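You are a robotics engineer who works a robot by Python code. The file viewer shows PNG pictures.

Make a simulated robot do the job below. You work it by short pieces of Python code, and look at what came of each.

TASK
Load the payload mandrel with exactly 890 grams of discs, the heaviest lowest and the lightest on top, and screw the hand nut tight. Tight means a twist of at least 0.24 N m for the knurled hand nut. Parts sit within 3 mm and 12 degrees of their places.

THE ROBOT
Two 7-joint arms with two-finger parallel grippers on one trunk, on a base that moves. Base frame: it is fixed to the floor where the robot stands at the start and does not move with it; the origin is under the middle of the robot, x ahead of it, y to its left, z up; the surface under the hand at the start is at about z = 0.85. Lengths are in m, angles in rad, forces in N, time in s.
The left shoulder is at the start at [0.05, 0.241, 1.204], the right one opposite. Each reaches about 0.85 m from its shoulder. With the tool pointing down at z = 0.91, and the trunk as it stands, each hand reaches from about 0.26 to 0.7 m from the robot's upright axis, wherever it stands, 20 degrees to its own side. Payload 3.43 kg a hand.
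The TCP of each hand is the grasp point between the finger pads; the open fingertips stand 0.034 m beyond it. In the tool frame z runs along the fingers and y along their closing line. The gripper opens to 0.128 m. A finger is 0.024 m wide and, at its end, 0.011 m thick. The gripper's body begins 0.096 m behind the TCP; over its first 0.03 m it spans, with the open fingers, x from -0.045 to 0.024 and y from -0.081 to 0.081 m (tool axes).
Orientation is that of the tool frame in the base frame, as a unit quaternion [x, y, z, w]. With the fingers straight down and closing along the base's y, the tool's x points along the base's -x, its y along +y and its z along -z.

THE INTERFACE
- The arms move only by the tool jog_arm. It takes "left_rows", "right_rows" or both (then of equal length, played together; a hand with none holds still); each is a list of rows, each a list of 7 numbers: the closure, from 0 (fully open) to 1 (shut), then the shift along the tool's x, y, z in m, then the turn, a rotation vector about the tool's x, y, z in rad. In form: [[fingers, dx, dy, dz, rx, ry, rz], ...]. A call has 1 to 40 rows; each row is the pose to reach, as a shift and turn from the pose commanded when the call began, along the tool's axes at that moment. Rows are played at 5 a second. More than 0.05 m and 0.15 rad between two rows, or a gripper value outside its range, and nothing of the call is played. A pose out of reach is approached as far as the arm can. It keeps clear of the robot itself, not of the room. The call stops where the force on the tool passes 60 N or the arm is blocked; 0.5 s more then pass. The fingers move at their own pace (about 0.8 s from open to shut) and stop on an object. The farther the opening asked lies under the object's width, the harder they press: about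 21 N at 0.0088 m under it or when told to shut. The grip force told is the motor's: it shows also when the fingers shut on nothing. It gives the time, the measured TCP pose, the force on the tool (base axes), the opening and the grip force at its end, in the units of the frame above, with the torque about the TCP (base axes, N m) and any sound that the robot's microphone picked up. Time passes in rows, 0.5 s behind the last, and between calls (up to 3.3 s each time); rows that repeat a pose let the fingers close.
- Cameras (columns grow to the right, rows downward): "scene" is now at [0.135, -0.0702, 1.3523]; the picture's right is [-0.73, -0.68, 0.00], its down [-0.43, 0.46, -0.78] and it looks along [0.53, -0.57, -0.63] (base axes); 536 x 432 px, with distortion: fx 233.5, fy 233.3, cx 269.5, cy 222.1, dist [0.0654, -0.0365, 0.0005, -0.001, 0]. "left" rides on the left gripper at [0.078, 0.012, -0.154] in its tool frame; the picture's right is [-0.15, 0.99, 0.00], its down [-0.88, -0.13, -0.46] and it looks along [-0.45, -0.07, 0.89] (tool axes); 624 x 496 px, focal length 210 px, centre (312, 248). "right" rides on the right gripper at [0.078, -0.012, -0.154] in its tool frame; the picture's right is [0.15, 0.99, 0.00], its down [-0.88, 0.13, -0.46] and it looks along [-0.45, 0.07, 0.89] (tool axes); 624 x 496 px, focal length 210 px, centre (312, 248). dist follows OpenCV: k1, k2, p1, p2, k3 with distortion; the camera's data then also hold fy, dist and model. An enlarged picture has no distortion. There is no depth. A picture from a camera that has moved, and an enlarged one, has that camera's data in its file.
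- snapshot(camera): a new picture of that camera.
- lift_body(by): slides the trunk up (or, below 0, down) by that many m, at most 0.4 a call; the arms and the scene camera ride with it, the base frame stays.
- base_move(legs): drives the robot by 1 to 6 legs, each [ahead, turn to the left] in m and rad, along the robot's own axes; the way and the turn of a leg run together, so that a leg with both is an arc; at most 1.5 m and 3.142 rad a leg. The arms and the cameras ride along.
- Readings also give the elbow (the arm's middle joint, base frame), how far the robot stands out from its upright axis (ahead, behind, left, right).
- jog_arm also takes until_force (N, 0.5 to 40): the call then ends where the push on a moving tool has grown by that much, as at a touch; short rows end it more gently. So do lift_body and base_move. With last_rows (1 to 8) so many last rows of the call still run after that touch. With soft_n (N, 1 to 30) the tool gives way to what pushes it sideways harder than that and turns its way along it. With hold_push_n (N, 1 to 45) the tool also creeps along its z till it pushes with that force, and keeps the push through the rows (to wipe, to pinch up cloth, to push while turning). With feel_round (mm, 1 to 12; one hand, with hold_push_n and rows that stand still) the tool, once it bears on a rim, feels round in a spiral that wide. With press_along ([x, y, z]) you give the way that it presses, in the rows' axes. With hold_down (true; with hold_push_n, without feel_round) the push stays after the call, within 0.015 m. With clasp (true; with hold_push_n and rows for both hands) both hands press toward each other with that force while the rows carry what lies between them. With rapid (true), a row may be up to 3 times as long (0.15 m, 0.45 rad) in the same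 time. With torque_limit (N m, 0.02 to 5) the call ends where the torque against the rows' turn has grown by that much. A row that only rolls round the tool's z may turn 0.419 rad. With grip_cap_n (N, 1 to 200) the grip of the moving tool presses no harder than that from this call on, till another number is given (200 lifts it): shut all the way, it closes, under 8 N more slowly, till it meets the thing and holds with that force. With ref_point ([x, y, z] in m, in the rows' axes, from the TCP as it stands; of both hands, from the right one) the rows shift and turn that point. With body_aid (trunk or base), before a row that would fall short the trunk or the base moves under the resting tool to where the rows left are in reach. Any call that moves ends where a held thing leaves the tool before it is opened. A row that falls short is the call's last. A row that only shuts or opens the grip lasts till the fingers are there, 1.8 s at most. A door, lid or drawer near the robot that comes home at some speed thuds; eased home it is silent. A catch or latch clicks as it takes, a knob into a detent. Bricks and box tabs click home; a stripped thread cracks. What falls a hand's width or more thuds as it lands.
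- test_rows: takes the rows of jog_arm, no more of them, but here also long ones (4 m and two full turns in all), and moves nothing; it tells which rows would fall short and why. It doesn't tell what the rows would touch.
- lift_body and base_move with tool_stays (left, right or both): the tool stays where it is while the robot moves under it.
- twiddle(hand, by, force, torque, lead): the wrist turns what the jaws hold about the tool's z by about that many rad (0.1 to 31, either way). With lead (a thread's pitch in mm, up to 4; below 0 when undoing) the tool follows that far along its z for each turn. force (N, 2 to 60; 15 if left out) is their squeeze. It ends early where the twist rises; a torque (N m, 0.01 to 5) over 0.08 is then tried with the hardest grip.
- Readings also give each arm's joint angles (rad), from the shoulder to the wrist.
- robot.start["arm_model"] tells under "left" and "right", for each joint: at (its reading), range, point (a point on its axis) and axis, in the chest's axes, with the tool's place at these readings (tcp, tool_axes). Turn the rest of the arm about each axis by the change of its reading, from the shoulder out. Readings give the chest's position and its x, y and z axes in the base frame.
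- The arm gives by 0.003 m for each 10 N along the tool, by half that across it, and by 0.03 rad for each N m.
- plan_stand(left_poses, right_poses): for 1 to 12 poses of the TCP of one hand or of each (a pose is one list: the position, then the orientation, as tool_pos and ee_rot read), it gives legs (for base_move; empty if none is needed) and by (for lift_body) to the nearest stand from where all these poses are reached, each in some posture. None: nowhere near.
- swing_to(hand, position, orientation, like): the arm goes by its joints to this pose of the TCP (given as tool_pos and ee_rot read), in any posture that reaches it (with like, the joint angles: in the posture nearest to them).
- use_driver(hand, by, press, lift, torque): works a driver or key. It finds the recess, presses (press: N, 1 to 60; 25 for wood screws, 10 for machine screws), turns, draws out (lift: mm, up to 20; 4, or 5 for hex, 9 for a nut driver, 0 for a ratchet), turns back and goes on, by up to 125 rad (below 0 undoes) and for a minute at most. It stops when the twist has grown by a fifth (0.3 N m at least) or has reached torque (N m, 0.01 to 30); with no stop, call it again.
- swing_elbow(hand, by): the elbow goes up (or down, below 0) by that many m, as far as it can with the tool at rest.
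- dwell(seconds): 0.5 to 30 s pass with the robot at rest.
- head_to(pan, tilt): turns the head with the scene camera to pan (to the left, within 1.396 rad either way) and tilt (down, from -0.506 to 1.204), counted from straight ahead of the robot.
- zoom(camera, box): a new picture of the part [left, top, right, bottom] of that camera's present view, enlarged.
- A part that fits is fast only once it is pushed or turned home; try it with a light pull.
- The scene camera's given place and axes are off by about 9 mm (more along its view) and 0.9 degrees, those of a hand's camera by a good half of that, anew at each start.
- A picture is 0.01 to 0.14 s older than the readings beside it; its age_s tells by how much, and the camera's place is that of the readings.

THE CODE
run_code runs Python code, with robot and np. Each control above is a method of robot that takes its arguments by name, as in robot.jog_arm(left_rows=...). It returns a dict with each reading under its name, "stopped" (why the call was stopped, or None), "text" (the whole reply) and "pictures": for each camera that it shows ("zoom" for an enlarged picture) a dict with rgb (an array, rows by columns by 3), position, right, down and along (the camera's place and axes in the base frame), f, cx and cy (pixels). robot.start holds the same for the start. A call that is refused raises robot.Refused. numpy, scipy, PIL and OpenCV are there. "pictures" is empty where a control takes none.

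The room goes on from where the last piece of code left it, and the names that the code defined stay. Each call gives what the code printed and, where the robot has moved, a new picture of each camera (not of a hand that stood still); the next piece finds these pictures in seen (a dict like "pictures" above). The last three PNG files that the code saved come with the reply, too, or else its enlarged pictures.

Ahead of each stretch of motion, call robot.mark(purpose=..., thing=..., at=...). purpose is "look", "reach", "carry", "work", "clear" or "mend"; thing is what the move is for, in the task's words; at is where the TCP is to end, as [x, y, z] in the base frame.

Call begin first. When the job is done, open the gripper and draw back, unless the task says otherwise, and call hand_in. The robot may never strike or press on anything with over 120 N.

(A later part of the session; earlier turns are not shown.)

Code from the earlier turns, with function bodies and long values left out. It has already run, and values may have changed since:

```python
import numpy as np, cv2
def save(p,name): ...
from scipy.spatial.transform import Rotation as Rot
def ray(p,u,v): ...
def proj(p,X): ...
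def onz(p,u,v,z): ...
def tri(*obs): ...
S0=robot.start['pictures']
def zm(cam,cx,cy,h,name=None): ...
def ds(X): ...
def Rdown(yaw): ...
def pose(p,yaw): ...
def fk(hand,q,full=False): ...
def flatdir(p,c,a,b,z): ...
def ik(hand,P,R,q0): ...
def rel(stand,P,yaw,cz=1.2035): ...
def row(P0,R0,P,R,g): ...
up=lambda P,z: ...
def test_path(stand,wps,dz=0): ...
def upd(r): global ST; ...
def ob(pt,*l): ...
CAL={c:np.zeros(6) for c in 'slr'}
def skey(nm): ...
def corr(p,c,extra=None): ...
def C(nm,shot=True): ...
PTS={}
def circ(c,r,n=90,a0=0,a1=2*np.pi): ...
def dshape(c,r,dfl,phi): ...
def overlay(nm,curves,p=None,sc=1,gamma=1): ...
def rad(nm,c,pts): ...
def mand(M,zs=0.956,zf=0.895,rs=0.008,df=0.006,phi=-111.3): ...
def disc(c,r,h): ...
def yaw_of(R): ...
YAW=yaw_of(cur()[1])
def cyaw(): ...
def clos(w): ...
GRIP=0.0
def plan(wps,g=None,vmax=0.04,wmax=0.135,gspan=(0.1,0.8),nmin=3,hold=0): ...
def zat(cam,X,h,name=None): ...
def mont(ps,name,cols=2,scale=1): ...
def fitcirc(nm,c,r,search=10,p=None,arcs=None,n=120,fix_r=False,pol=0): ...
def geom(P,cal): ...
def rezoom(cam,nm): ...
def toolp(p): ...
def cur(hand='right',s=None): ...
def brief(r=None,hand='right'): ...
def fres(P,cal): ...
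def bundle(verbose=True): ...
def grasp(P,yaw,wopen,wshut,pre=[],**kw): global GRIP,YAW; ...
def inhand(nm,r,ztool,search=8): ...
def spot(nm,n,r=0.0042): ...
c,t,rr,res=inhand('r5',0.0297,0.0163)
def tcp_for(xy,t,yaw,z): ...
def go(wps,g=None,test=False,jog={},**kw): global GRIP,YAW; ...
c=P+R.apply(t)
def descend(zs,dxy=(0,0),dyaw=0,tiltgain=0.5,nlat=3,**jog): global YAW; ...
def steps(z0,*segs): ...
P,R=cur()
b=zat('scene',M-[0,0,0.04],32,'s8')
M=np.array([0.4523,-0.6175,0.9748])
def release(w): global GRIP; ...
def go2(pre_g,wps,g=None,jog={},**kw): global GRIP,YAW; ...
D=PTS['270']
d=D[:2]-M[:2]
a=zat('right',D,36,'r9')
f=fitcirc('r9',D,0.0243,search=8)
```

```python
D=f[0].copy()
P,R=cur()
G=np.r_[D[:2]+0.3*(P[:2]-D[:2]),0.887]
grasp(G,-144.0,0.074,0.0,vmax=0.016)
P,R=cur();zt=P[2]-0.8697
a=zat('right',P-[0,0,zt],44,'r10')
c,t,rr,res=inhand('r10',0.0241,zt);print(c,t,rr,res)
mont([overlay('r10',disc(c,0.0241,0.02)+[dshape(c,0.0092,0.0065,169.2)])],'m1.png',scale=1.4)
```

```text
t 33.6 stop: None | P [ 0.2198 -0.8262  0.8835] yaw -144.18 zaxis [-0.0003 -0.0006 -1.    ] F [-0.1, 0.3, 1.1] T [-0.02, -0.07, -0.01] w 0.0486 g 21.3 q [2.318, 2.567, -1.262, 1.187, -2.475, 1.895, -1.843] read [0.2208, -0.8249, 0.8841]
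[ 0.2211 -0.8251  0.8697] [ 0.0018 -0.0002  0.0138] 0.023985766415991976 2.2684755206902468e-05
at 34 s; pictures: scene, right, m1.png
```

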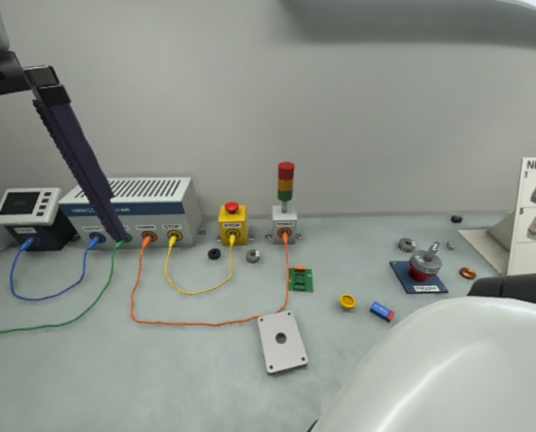

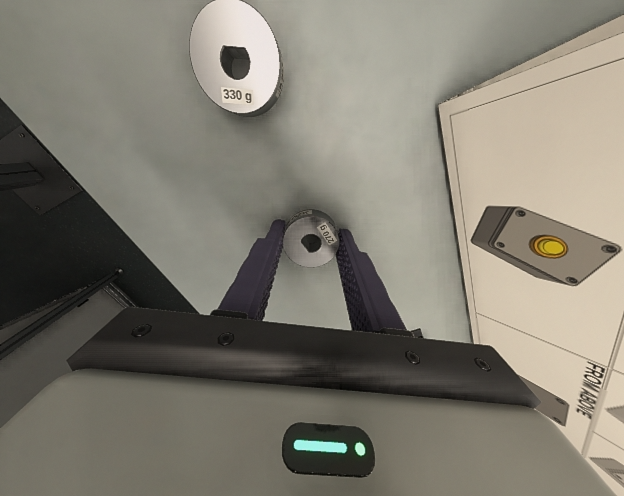

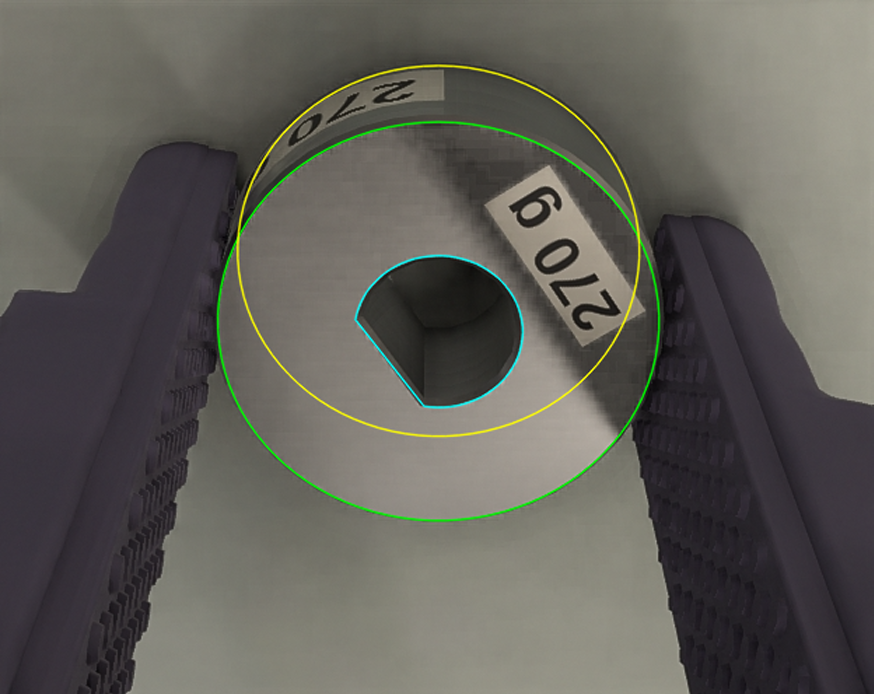

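```python
t270=t.copy();Gp=cur()[0]
T=tcp_for(M,t270,-64.7,1.016);d=T[:2]-Gp[:2]
robot.mark(purpose='carry',thing='270 g disc',at=[float(T[0]),float(T[1]),0.954])
r=go([(np.r_[Gp[:2]+0.02*d,0.94],-142),(np.r_[Gp[:2]+0.42*d,1.025],-112),(np.r_[Gp[:2]+0.9*d,1.05],-69),(np.r_[T[:2],1.032],-64.7),(T,-64.7)],vmax=0.033,hold=1)
P,R=cur()
a=zat('right',P-[0,0,0.014],44,'r11');b=zat('scene',M+[0,0,-0.005],32,'s11')
c,t,rr,res=inhand('r11',0.0241,0.0138);print(c,t,rr,res,(c-M)*1000)
mont([overlay('r11',disc(c,0.0241,0.02)+[dshape(c,0.0092,0.0065,-111.3)]),b],'m1.png',scale=1.4)
```

```text
t 37.6 stop: None | P [ 0.4545 -0.6194  1.0156] yaw -64.52 zaxis [-0.0029  0.002  -1.    ] F [1.0, -0.4, -2.9] T [-0.02, 0.01, -0.03] w 0.0486 g 20.7 q [1.463, 2.292, -1.386, 1.874, -1.47, 1.651, -1.995] read [0.4545, -0.618, 1.0156]
[ 0.4536 -0.6178  1.0018] [ 0.0017 -0.0001  0.0138] 0.023996891519580146 3.496001034543339e-05 [ 1.3079 -0.3199 27.0424]
at 38 s; pictures: scene, right, m1.png
```

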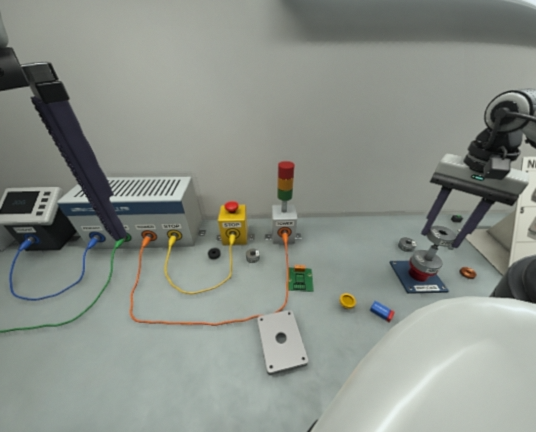

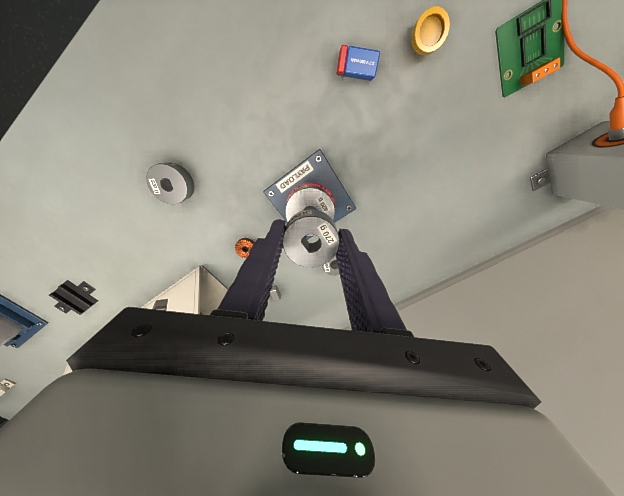

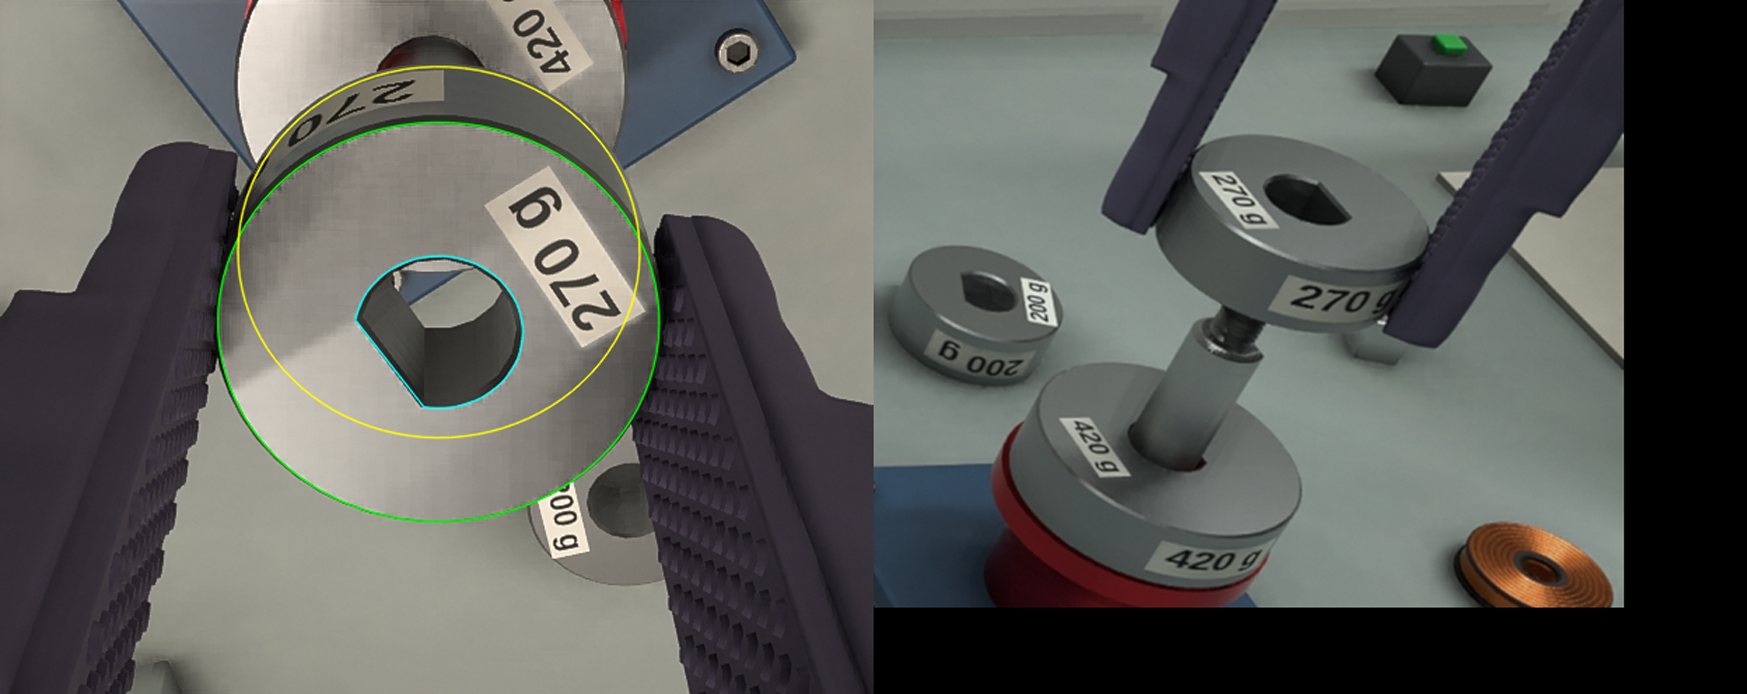

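```python
r=descend(steps(1.0156,(1.0065,0.002),(0.995,0.004),(0.986,0.0015),(0.958,0.005),(0.9503,0.0013)),dxy=(-0.0010,0.0001),dyaw=-0.1,nlat=2,tiltgain=0.3,until_force=6)
P,R=cur()
a=zat('right',P-[0,0,0.014],44,'r12');b=zat('scene',M-[0,0,0.035],32,'s12')
c,t,rr,res=inhand('r12',0.0241,0.0138);print(c,t,rr,res,(c-M)*1000)
mont([a,b],'m1.png',scale=1.4)
```

```text
t 43.5 stop: stopped in row 26 (right hand): the force on the tool changed by as much as was asked; the commanded pose now lies on the row's line, as far along as the tool got | P [ 0.4526 -0.619   0.9554] yaw -64.59 zaxis [-0.0016  0.003  -1.    ] F [0.2, 1.8, -0.1] T [-0.01, -0.04, -0.01] w 0.0486 g 20.6 q [1.491, 2.297, -1.595, 1.892, -1.545, 1.475, -1.993] read [0.4527, -0.6177, 0.9537]
[ 0.4517 -0.6175  0.9416] [ 0.0017 -0.0001  0.0138] 0.02405489515044212 5.932853226626664e-05 [ -0.5704   0.0419 -33.1613]
at 43 s; pictures: scene, right, m1.png
```

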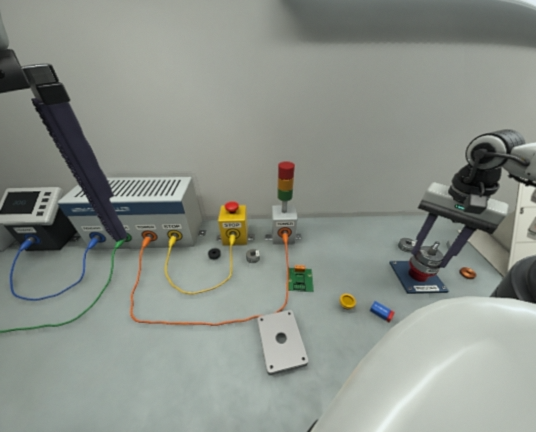

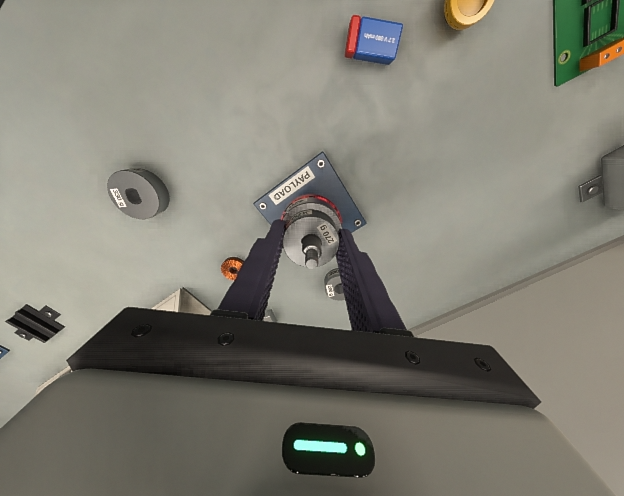

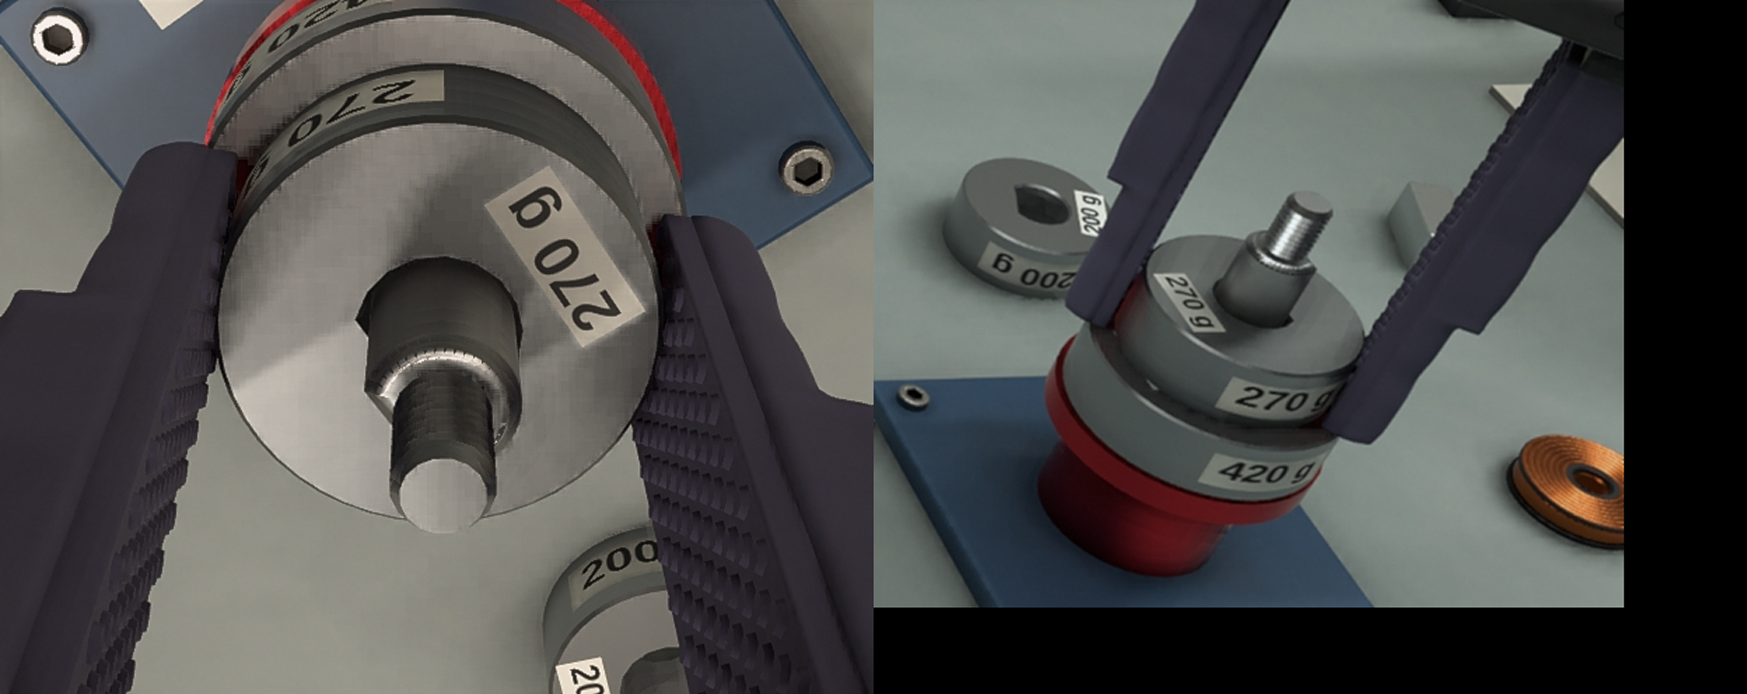

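```python
D=PTS['200'];P=cur()[0];d=D[:2]-P[:2]
robot.mark(purpose='reach',thing='200 g disc',at=[float(D[0]),float(D[1]),0.888])
r=go2(clos(0.068),[(np.r_[P[:2],0.995],-64.6),(np.r_[P[:2]+0.2*d,1.025],-63),(np.r_[P[:2]+0.75*d,1.01],-58),(np.r_[P[:2]+0.99*d,0.96],-55),(np.r_[D[:2],0.925],-55)],vmax=0.028,hold=1)
a=zat('right',D,34,'r13');b=zat('scene',M-[0,0,0.035],28,'s13')
f=fitcirc('r13',D,0.0211,search=8);print(f,(f[0]-D)*1000)
mont([overlay('r13',disc(f[0],0.0211,0.02)+[dshape(f[0],0.0092,0.0065,48.1)]),overlay('s13',[circ([*M[:2],0.92],0.0298),circ([*M[:2],0.94],0.0241)])],'m1.png',scale=1.4)
```

```text
t 47.1 stop: None | P [ 0.5442 -0.6799  0.9244] yaw -55.46 zaxis [-0.0014 -0.0032 -1.    ] F [0.4, 0.1, 0.4] T [-0.01, 0.03, -0.03] w 0.0677 g 0.0 q [1.426, 1.962, -1.656, 1.382, -1.477, 1.367, -2.337] read [0.5446, -0.6805, 0.9243]
(array([ 0.5436, -0.6783,  0.8693]), np.float64(0.021097280241221938), 3.244352916948953e-05, array([321.6257, 237.9255])) [-0.04    2.0521  0.    ]
at 47 s; pictures: scene, right, m1.png
```

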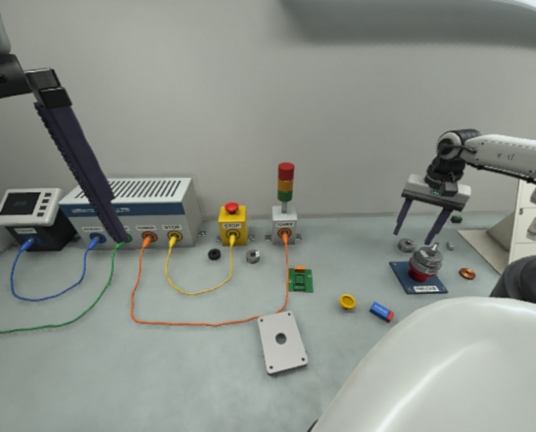

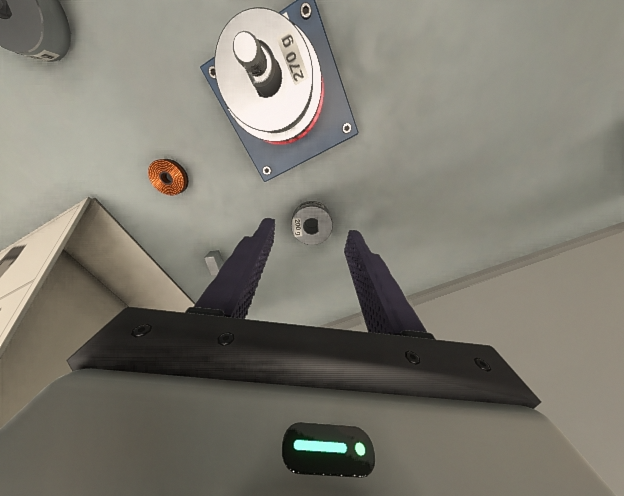

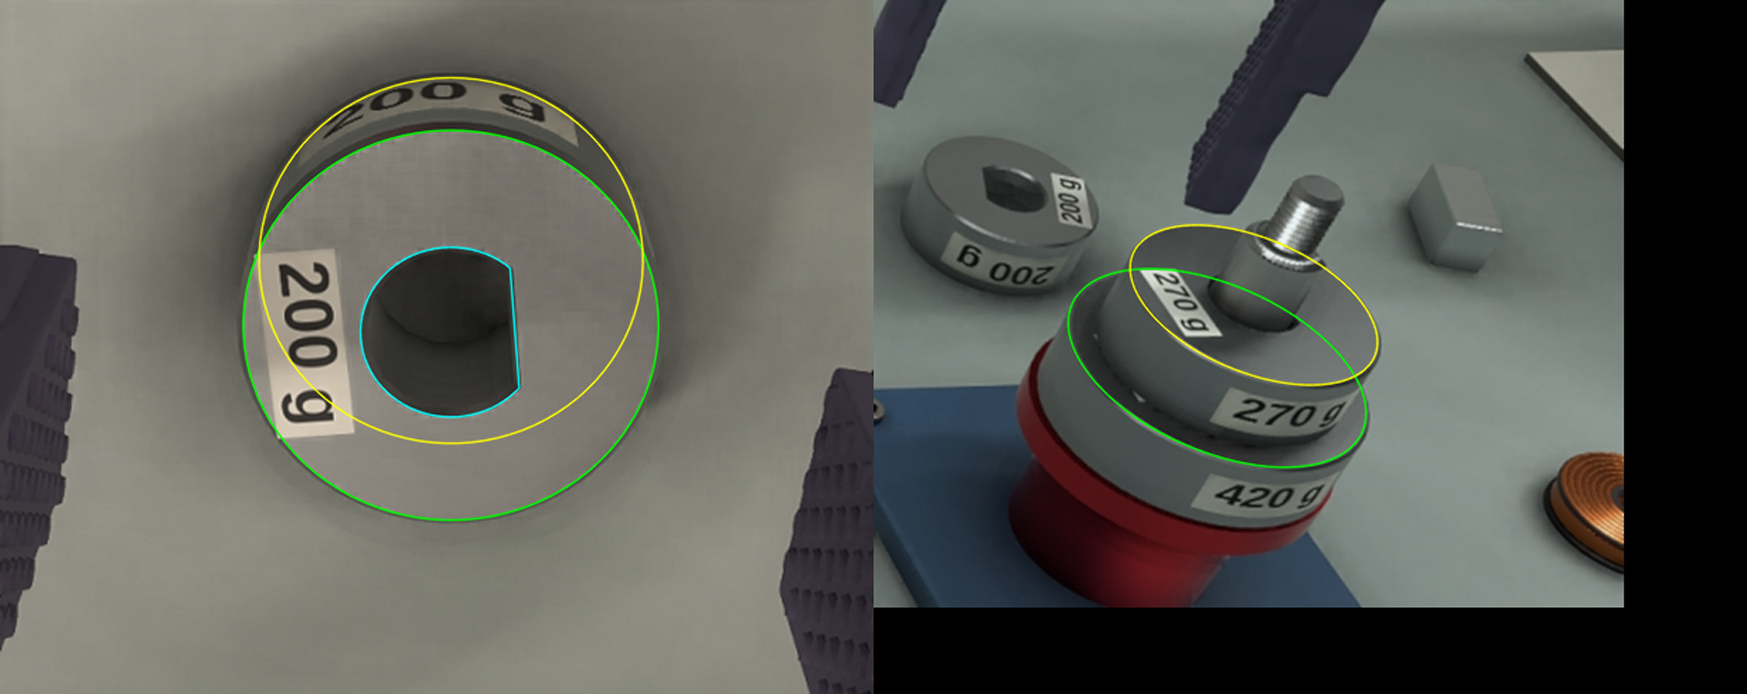

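```python
D200=f[0].copy()
a=[zat('right',M-[0,0,0.008],36,'r13top'),zat('right',PTS['C'],10,'r13C'),zat('right',PTS['D'],10,'r13D'),zat('scene',M-[0,0,0.008],9,'s13top')]
for n in 'CD':
    g=spot('r13'+n,n,0.0036);print(n,(g[0]-PTS[n])*1000,g[1:3])
g=fitcirc('r13top',M,0.0039,search=20,pol=-1);print('top',(g[0]-M)*1000,g[1:3])
ticks=[np.array([[*(M[:2]+0.005*np.array([np.cos(q),np.sin(q)])),M[2]-0.0015*k] for q in np.radians([100,110])]) for k in range(1,11)]
mont([overlay('r13top',mand(M,0.958,0.94)[:3]),overlay('r13C',[circ(PTS['C'],0.0036)]),overlay('r13D',[circ(PTS['D'],0.0036)]),overlay('s13top',ticks)],'m1.png',scale=1.4)
```

```text
C [ 0.0451 -0.5953  0.    ] (np.float64(0.003693698727639897), 0.00011885962251972741)
D [ 0.0942 -0.203   0.    ] (np.float64(0.004089777405787622), 9.256599106983489e-05)
top [0.4168 0.4269 0.    ] (np.float64(0.0037924233505789353), 8.843051332702804e-05)
at 47 s; pictures: m1.png
```

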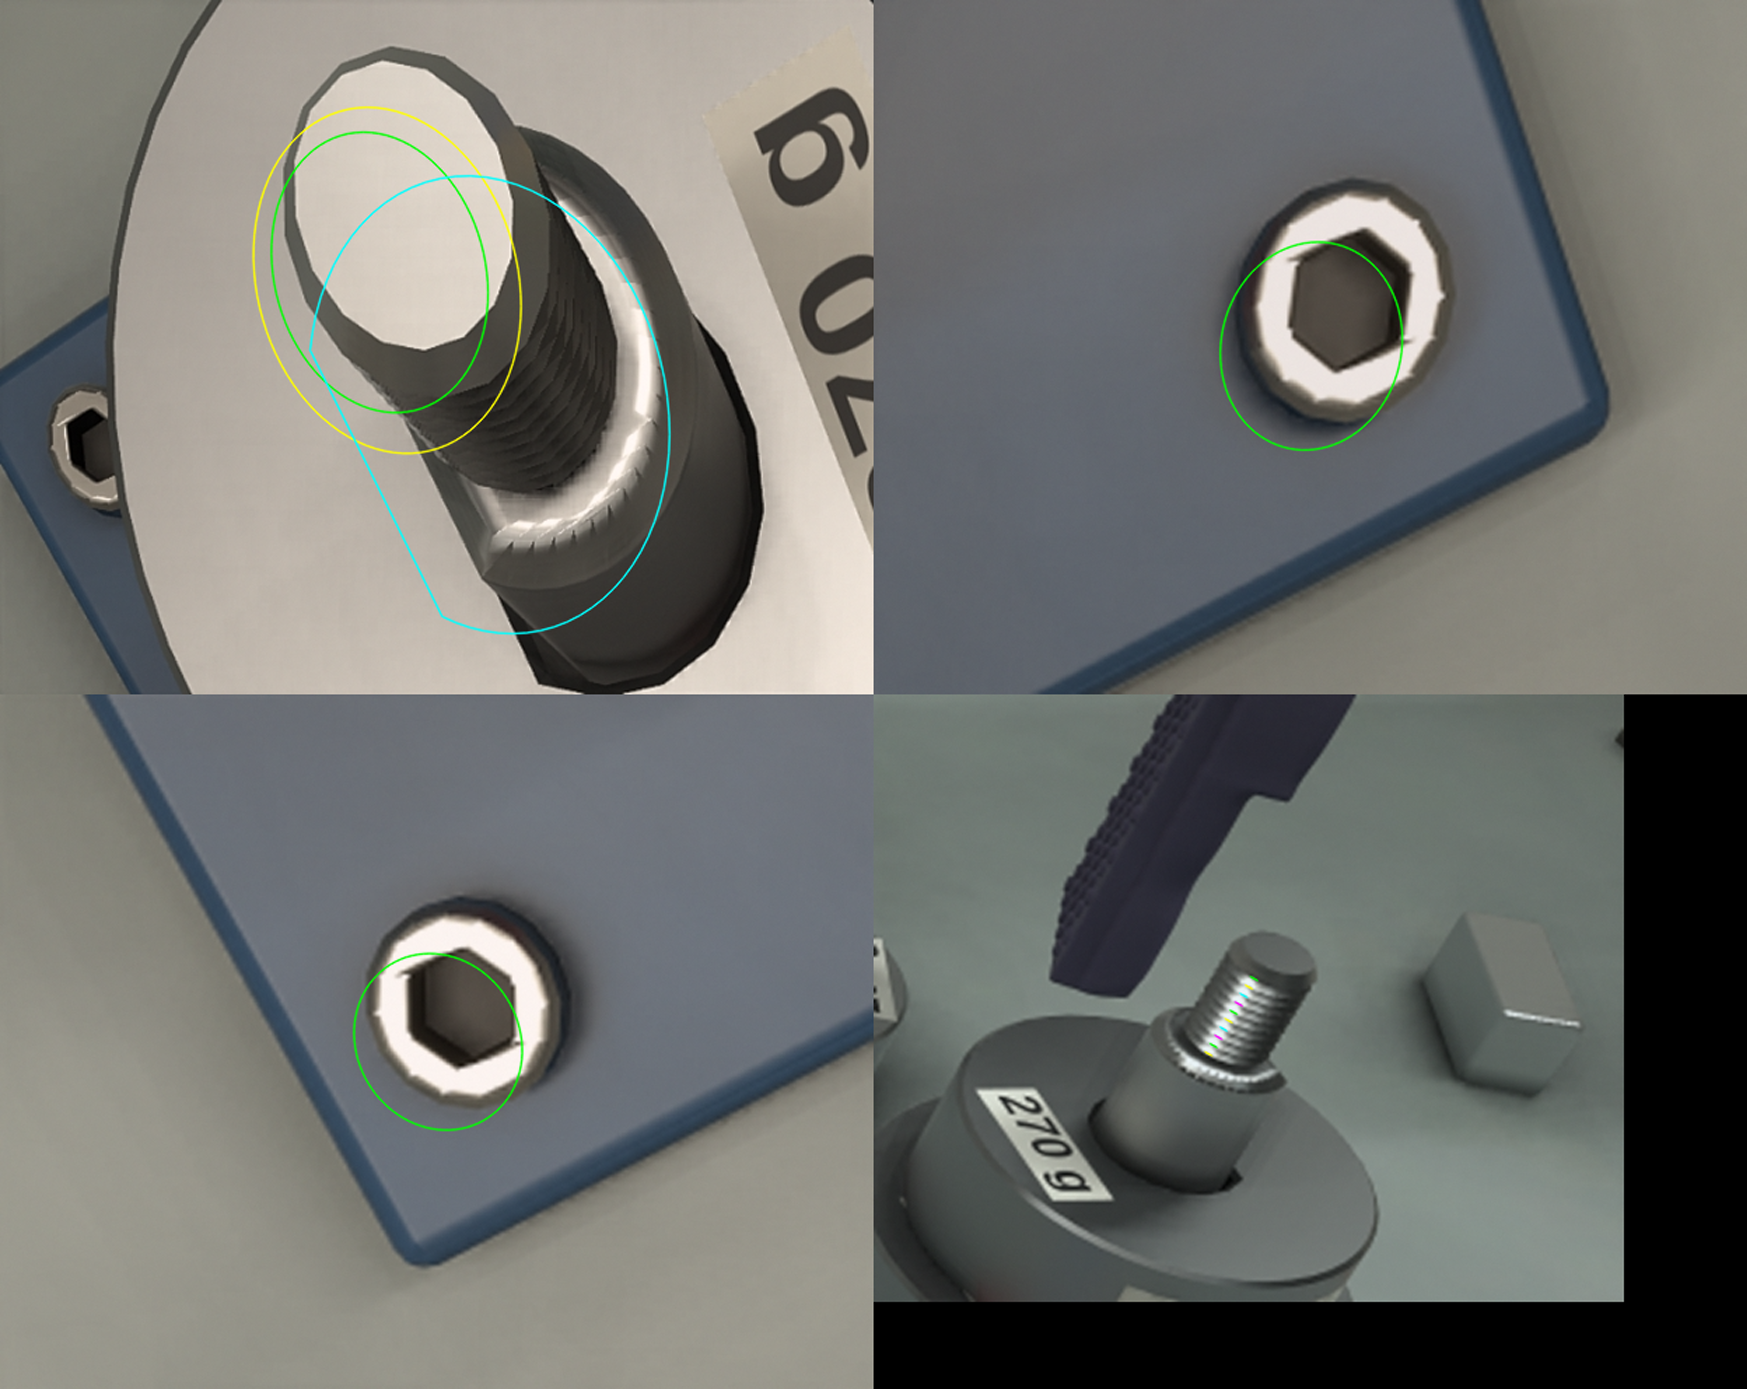

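```python
P,R=cur()
G=np.r_[D200[:2],0.8878]
grasp(G,-55.4,0.068,0.0,vmax=0.016)
P,R=cur();zt=P[2]-0.8696
a=zat('right',P-[0,0,zt],40,'r14')
c,t,rr,res=inhand('r14',0.0211,zt,search=14);print(c,t,rr,res)
mont([overlay('r14',disc(c,0.0211,0.02)+[dshape(c,0.0092,0.0065,48.1)])],'m1.png',scale=1.4)
```

```text
t 49.7 stop: None | P [ 0.5434 -0.6799  0.8881] yaw -55.18 zaxis [ 0.0038 -0.0006 -1.    ] F [0.4, 0.2, 1.0] T [-0.06, -0.05, -0.03] w 0.0427 g 21.2 q [1.447, 1.943, -1.782, 1.37, -1.456, 1.257, -2.347] read [0.5415, -0.6787, 0.8883]
[ 0.544  -0.6804  0.8696] [-0.0007  0.0001  0.0185] 0.021116393464538474 5.8672524832281e-05
at 50 s; pictures: scene, right, m1.png
```

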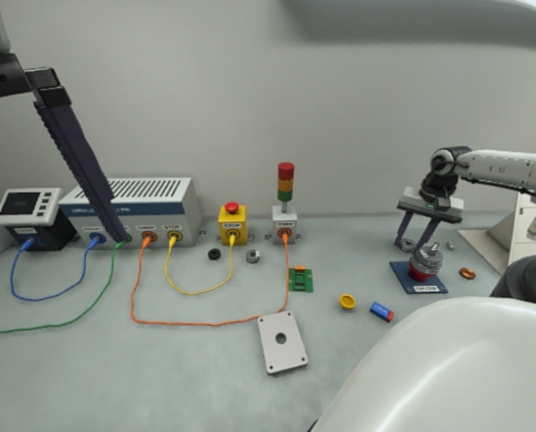

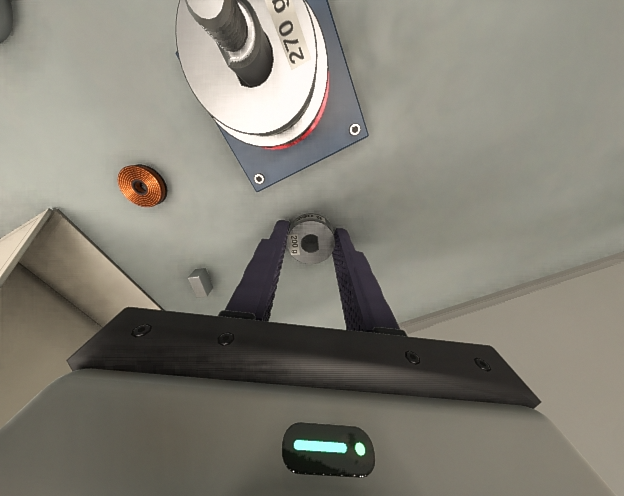

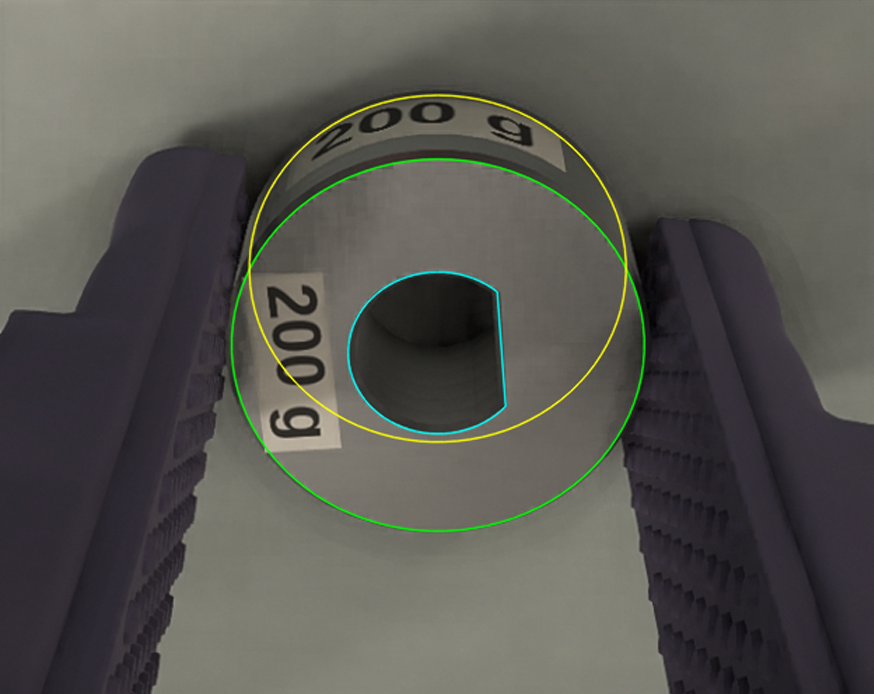

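```python
t200=t.copy();Gp=cur()[0];YI=-214.6
T=tcp_for(M,t200,YI,1.021);d=T[:2]-Gp[:2]
robot.mark(purpose='carry',thing='200 g disc',at=[float(T[0]),float(T[1]),0.978])
r=go([(np.r_[Gp[:2],0.93],-62),(np.r_[Gp[:2]+0.08*d,1.005],-105),(np.r_[Gp[:2]+0.45*d,1.047],-155),(np.r_[Gp[:2]+0.95*d,1.045],-207),(T,YI)],vmax=0.03,wmax=0.14,hold=1)
def locate(tag,names='ABCD'):
    out=[];ims=[]
    for n in names:
        zat('right',PTS[n],10,tag+n)
        p=C(tag+n,False);g=p['rgb'].astype(float).mean(2)
        # bright ring of the screw head: centroid first, then edge fit
        blue=p['rgb'][...,2].astype(float)-p['rgb'][...,0]
        m=((g>np.percentile(g,50)+35)&(blue<8)).astype(np.uint8)
        yy,xx=np.mgrid[:m.shape[0],:m.shape[1]];m[(xx-312)**2+(yy-248)**2>110**2]=0
        if m.sum()<200: ims.append(p['rgb']);continue
        pts=cv2.convexHull(cv2.findNonZero(m));(u,v),rr=cv2.minEnclosingCircle(pts)
        c0=onz(p,u,v,PTS[n][2]);f=fitcirc(tag+n,c0,0.0036,search=5,p=p,pol=-1)
        print(n,((f[0]-PTS[n])*1000)[:2].round(2),round(f[1]*1000,2),round(f[2]*1000,3))
        ims.append(overlay(tag+n,[circ(f[0],f[1]),circ(PTS[n],0.0003)],p=p))
    return ims
P,R=cur()
a=zat('right',P-[0,0,0.0185],44,'r15');b=zat('scene',M+[0,0,-0.005],32,'s15')
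c,t,rr,res=inhand('r15',0.0211,0.0185);print(c,t,rr,res,(c-M)*1000)
mont([overlay('r15',disc(c,0.0211,0.02)+[dshape(c,0.0092,0.0065,-111.3),circ([*M[:2],0.94],0.0241),circ([*M[:2],0.92],0.0298)]),b],'m1.png',scale=1.4)
mont(locate('r15'),'m2.png')
```

```text
t 54.9 stop: None | P [ 0.4533 -0.6172  1.0225] yaw 145.56 zaxis [-0.0038  0.0042 -1.    ] F [0.0, -0.9, -2.0] T [0.02, 0.01, -0.03] w 0.0427 g 21.1 q [1.386, 2.306, -1.347, 1.878, -1.422, 1.618, 0.618] read [0.4531, -0.6157, 1.0213]
[ 0.4525 -0.6168  1.004 ] [-0.0008  0.0001  0.0185] 0.021223263500393882 7.478572090362581e-05 [ 0.2083  0.6994 29.2165]
A [-0.22  0.59] 3.61 0.029
B [-0.66 -0.96] 3.76 0.145
C [0.05 0.8 ] 3.56 0.025
D [-0.    0.54] 3.57 0.042
at 55 s; pictures: scene, right, m1.png, m2.png
```

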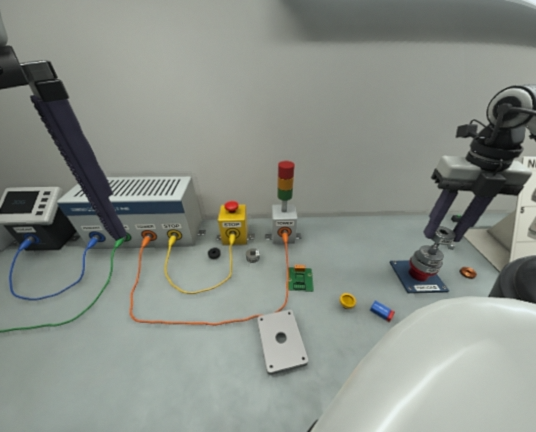

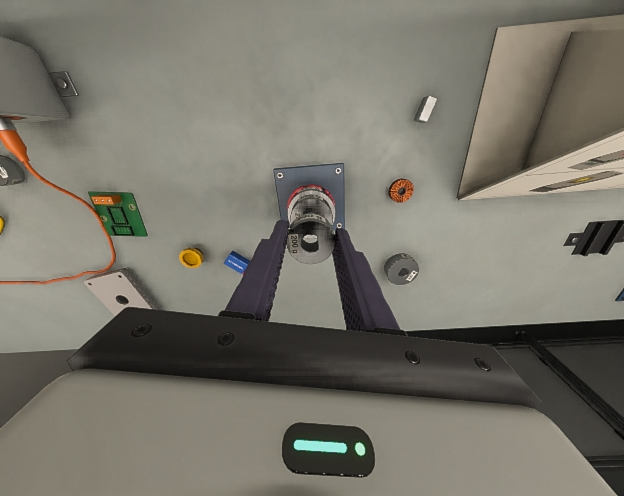

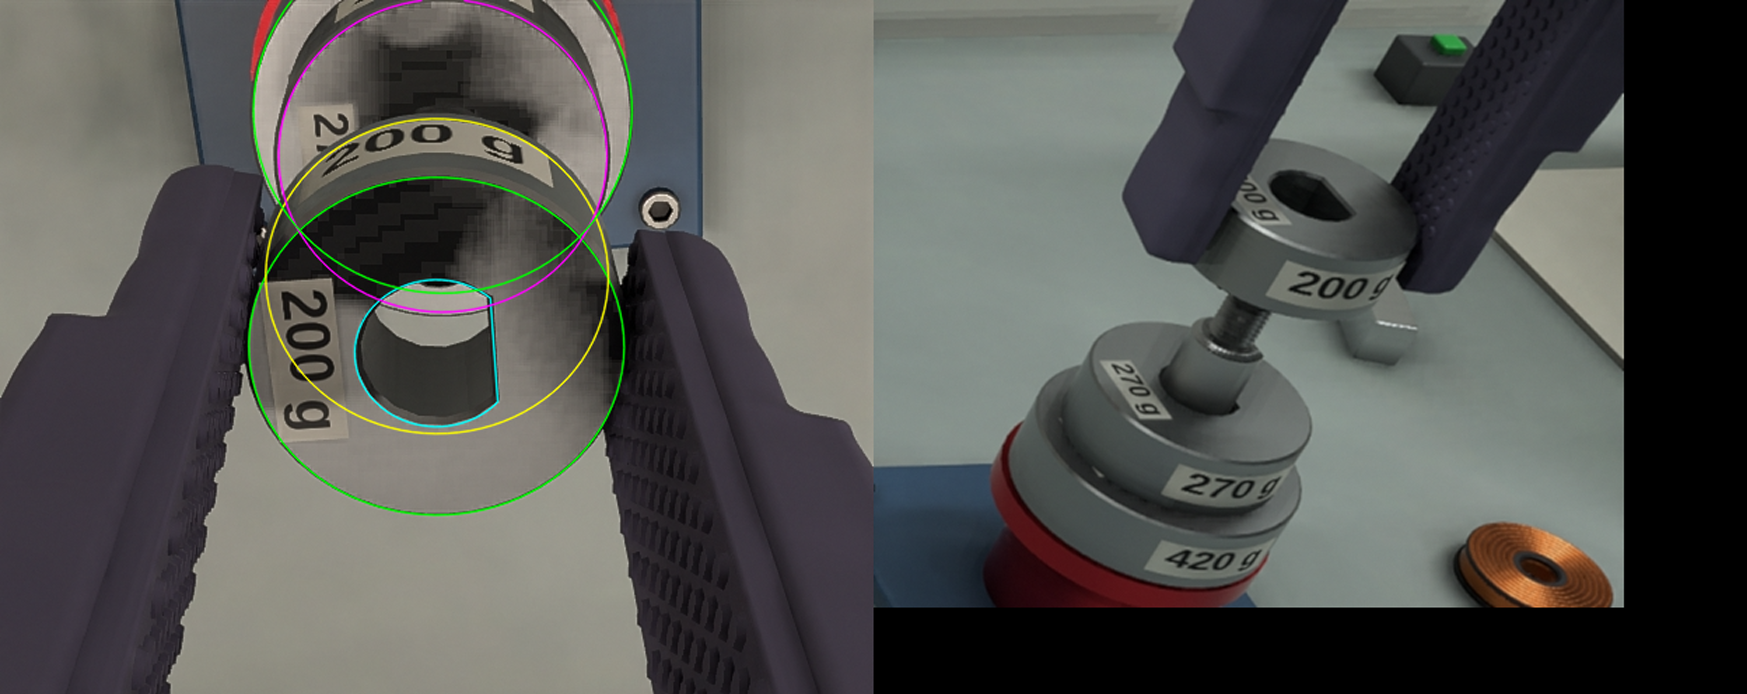

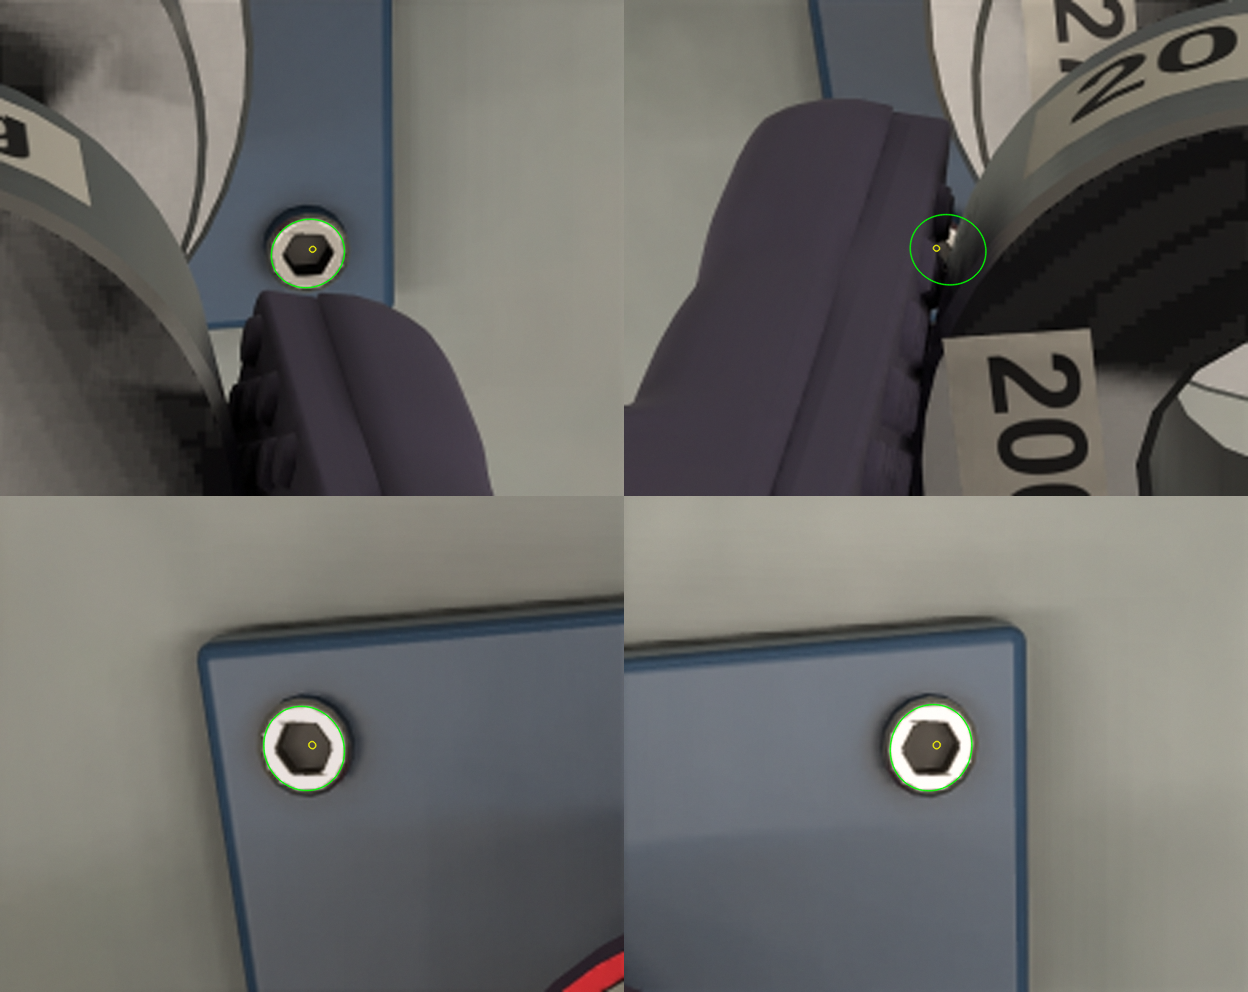

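```python
r=descend(steps(1.0225,(1.011,0.003),(0.9995,0.004),(0.9905,0.0015),(0.983,0.004),(0.9745,0.0013)),dxy=(-0.0003,0.0),dyaw=-0.1,nlat=2,tiltgain=0.3,until_force=6)
P,R=cur()
a=zat('right',P-[0,0,0.0185],40,'r16');b=zat('scene',M-[0,0,0.03],30,'s16')
c,t,rr,res=inhand('r16',0.0211,0.0185);print(c,t,rr,res,(c-M)*1000)
mont([a,b],'m1.png',scale=1.4)
```

```text
t 59.7 stop: stopped in row 22 (right hand): the force on the tool changed by as much as was asked; the commanded pose now lies on the row's line, as far along as the tool got | P [ 0.452  -0.617   0.9788] yaw 145.37 zaxis [ 0.001   0.0028 -1.    ] F [0.8, 0.1, -0.6] T [-0.04, 0.03, -0.01] w 0.0427 g 20.7 q [1.428, 2.306, -1.51, 1.901, -1.492, 1.496, 0.628] read [0.4522, -0.6161, 0.9781]
[ 0.4513 -0.6166  0.9603] [-0.0008  0.0001  0.0185] 0.02121147832391553 8.209220973543971e-05 [ -0.9667   0.8861 -14.475 ]
at 60 s; pictures: scene, right, m1.png
```

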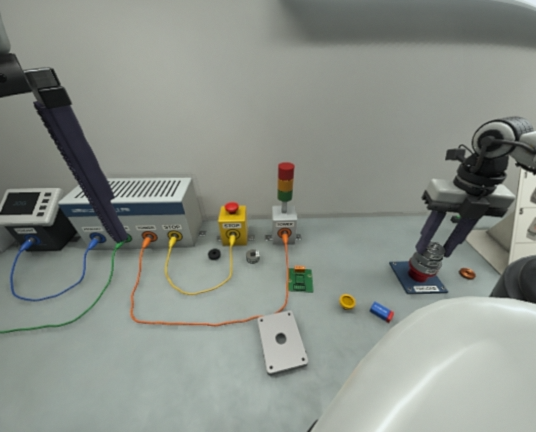

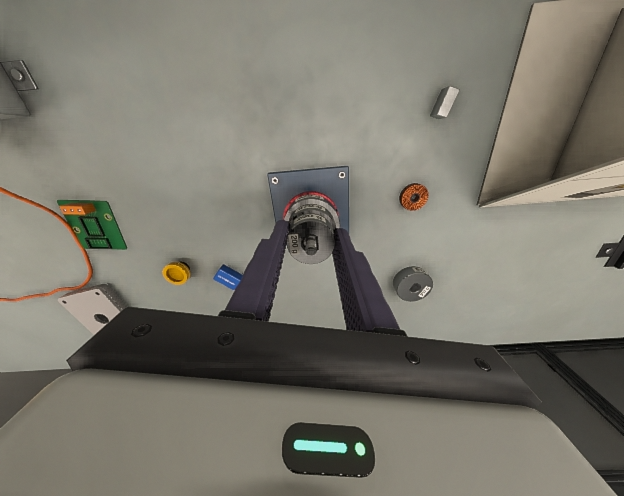

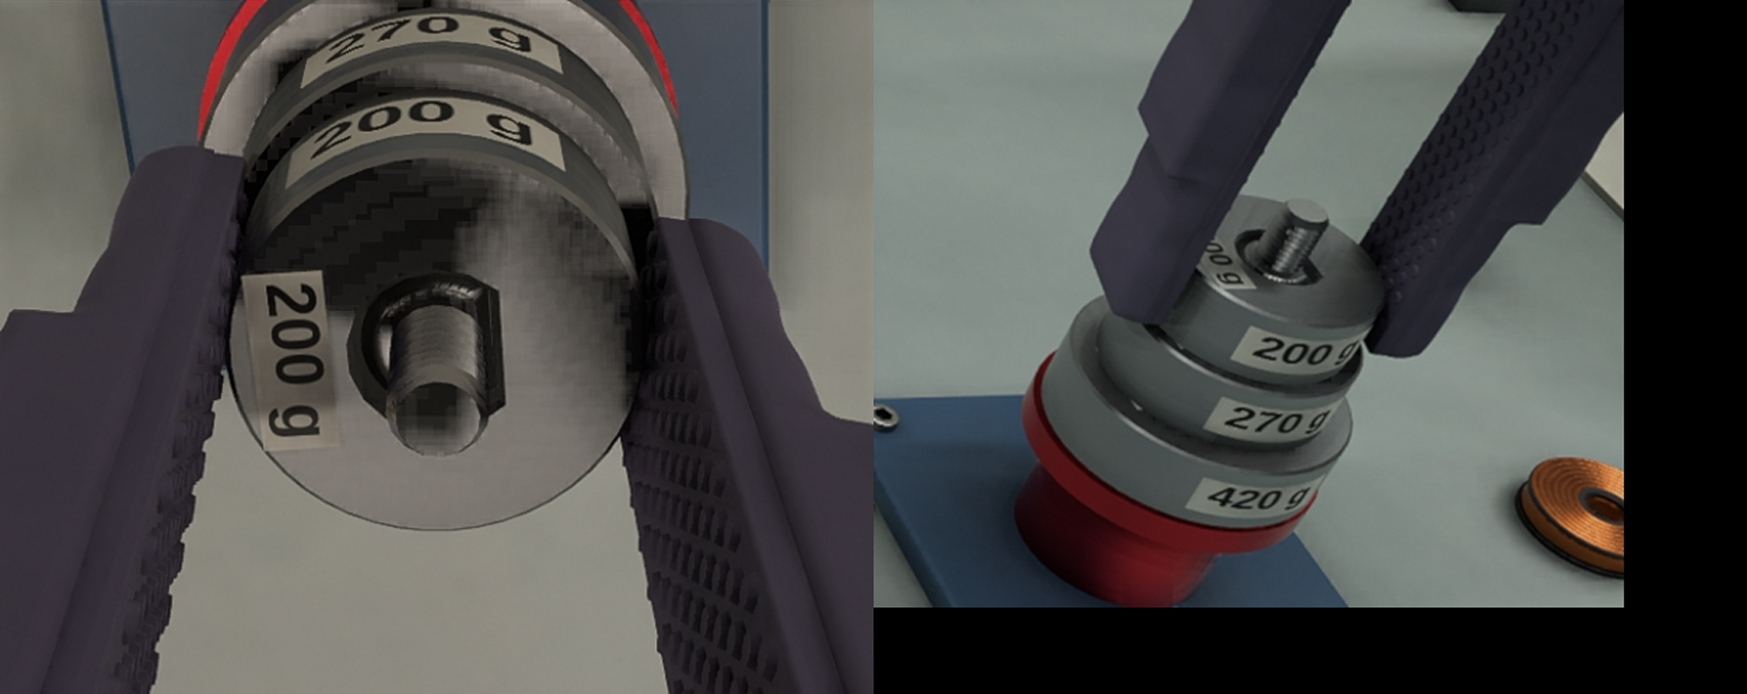

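```python
def show(n,X): print(n,X,'ds',ds(X))
N=PTS['nut'];show('nut',N)
show('box FL bottom',onz(C('s2stop'),286,252,0.85));show('box FR bottom',onz(C('s2stop'),402,252,0.85))
X=tri((C('s2stop'),264,128),(C('l1stop'),402,287));show('box top FL',X[0]);print(X[1])
X=tri((C('s2stop'),328,59),(C('l1stop'),385,399));show('mushroom',X[0]);print(X[1])
X=tri((C('s2stop'),328,249),(C('l1stop'),211,242),(C('r2nut'),205,160));show('plug end',X[0]);print(X[1])
X=tri((C('s2stop'),334,205),(C('r2nut'),42,252));show('plug base',X[0]);print(X[1])
show('cable on table',onz(C('s2stop'),325,395,0.852))
show('ctrl FR bottom',onz(C('s2stop'),150,259,0.85))
X=tri((C('s2stop'),56,252-0),(C('l1stop'),560,25));show('ctrl plug end?',X[0]);print(X[1])
ps=corr(robot.snapshot(camera='scene')['pictures']['scene'],CAL['s'])
X=tri((ps,286,165),(corr(S0['scene'],CAL['s']),182,155));show('tower top',X[0]);print(X[1])
for z in (0.95,0.97,0.99): show('ctrl top FR',onz(C('s2stop'),90,41,z))
a=zm('scene',225,225,70,'s17');b=zat('scene',N-[0,0,0.008],8,'s17n')
mont([a,overlay('s17n',[circ(N,0.0178),circ(N-[0,0,0.013],0.0178),circ([*N[:2],0.8497],0.012)],gamma=0.5),overlay('l1nut',[circ(N,0.0178),circ(N-[0,0,0.013],0.0178),circ([*N[:2],0.8497],0.012)],gamma=0.5),overlay('snut',[circ(N,0.0178),circ(N-[0,0,0.013],0.0178),circ([*N[:2],0.8497],0.012)],gamma=0.5)],'m1.png',scale=1.3)
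def test_wps(wps,y0=None):
    P0,R0=cur();y0=cyaw();rows=[]
    for P,y in wps: rows.append([GRIP]+list(map(float,R0.inv().apply(np.array(P)-P0)))+[0,0,float(-np.radians(y-y0))])
    return robot.test_rows(right_rows=rows)['text']
for y in (-110,-200,-150,-60):
    print(y,test_wps([(up(M,1.05),-214),([0.56,-0.33,1.12],(y-214)/2),(up(N,1.05),y),(up(N,0.886),y),(up(N,1.05),y),([0.56,-0.33,1.12],(y-70)/2),(up(M,1.03),-70)]))
```

```text
nut [ 0.7312 -0.1484  0.8669] ds [0.7352 0.1274]
box FL bottom [ 0.7684 -0.1809  0.85  ] ds [0.7816 0.1106]
box FR bottom [ 0.7391 -0.2483  0.85  ] ds [0.7789 0.0372]
box top FL [ 0.7618 -0.1803  0.954 ] ds [0.7752 0.1088]
[0.8, 0.8]
mushroom [ 0.7861 -0.2271  0.9735] ds [0.815 0.074]
[0.7, 0.7]
plug end [ 0.7071 -0.1963  0.9016] ds [0.7301 0.074 ]
[0.1, 0.3, 0.4]
plug base [ 0.7366 -0.2095  0.9054] ds [0.7624 0.0724]
[0.8, 0.8]
cable on table [ 0.6475 -0.1721  0.852 ] ds [0.6658 0.0749]
ctrl FR bottom [ 0.7963 -0.1006  0.85  ] ds [0.7785 0.1956]
ctrl plug end? [ 0.7429 -0.0561  0.9222] ds [0.7125 0.2177]
[0.4, 0.4]
tower top [ 0.7572 -0.3794  1.0817] ds [ 0.8433 -0.0784]
[0.0, 0.0]
ctrl top FR [ 0.9017 -0.1     0.95  ] ds [0.8764 0.2344]
ctrl top FR [ 0.8689 -0.1006  0.97  ] ds [0.8461 0.2219]
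ctrl top FR [ 0.8361 -0.1012  0.99  ] ds [0.8157 0.2095]
-110 every row is in reach
-200 every row is in reach
-150 every row is in reach
-60 every row is in reach
at 60 s; pictures: scene, m1.png
```

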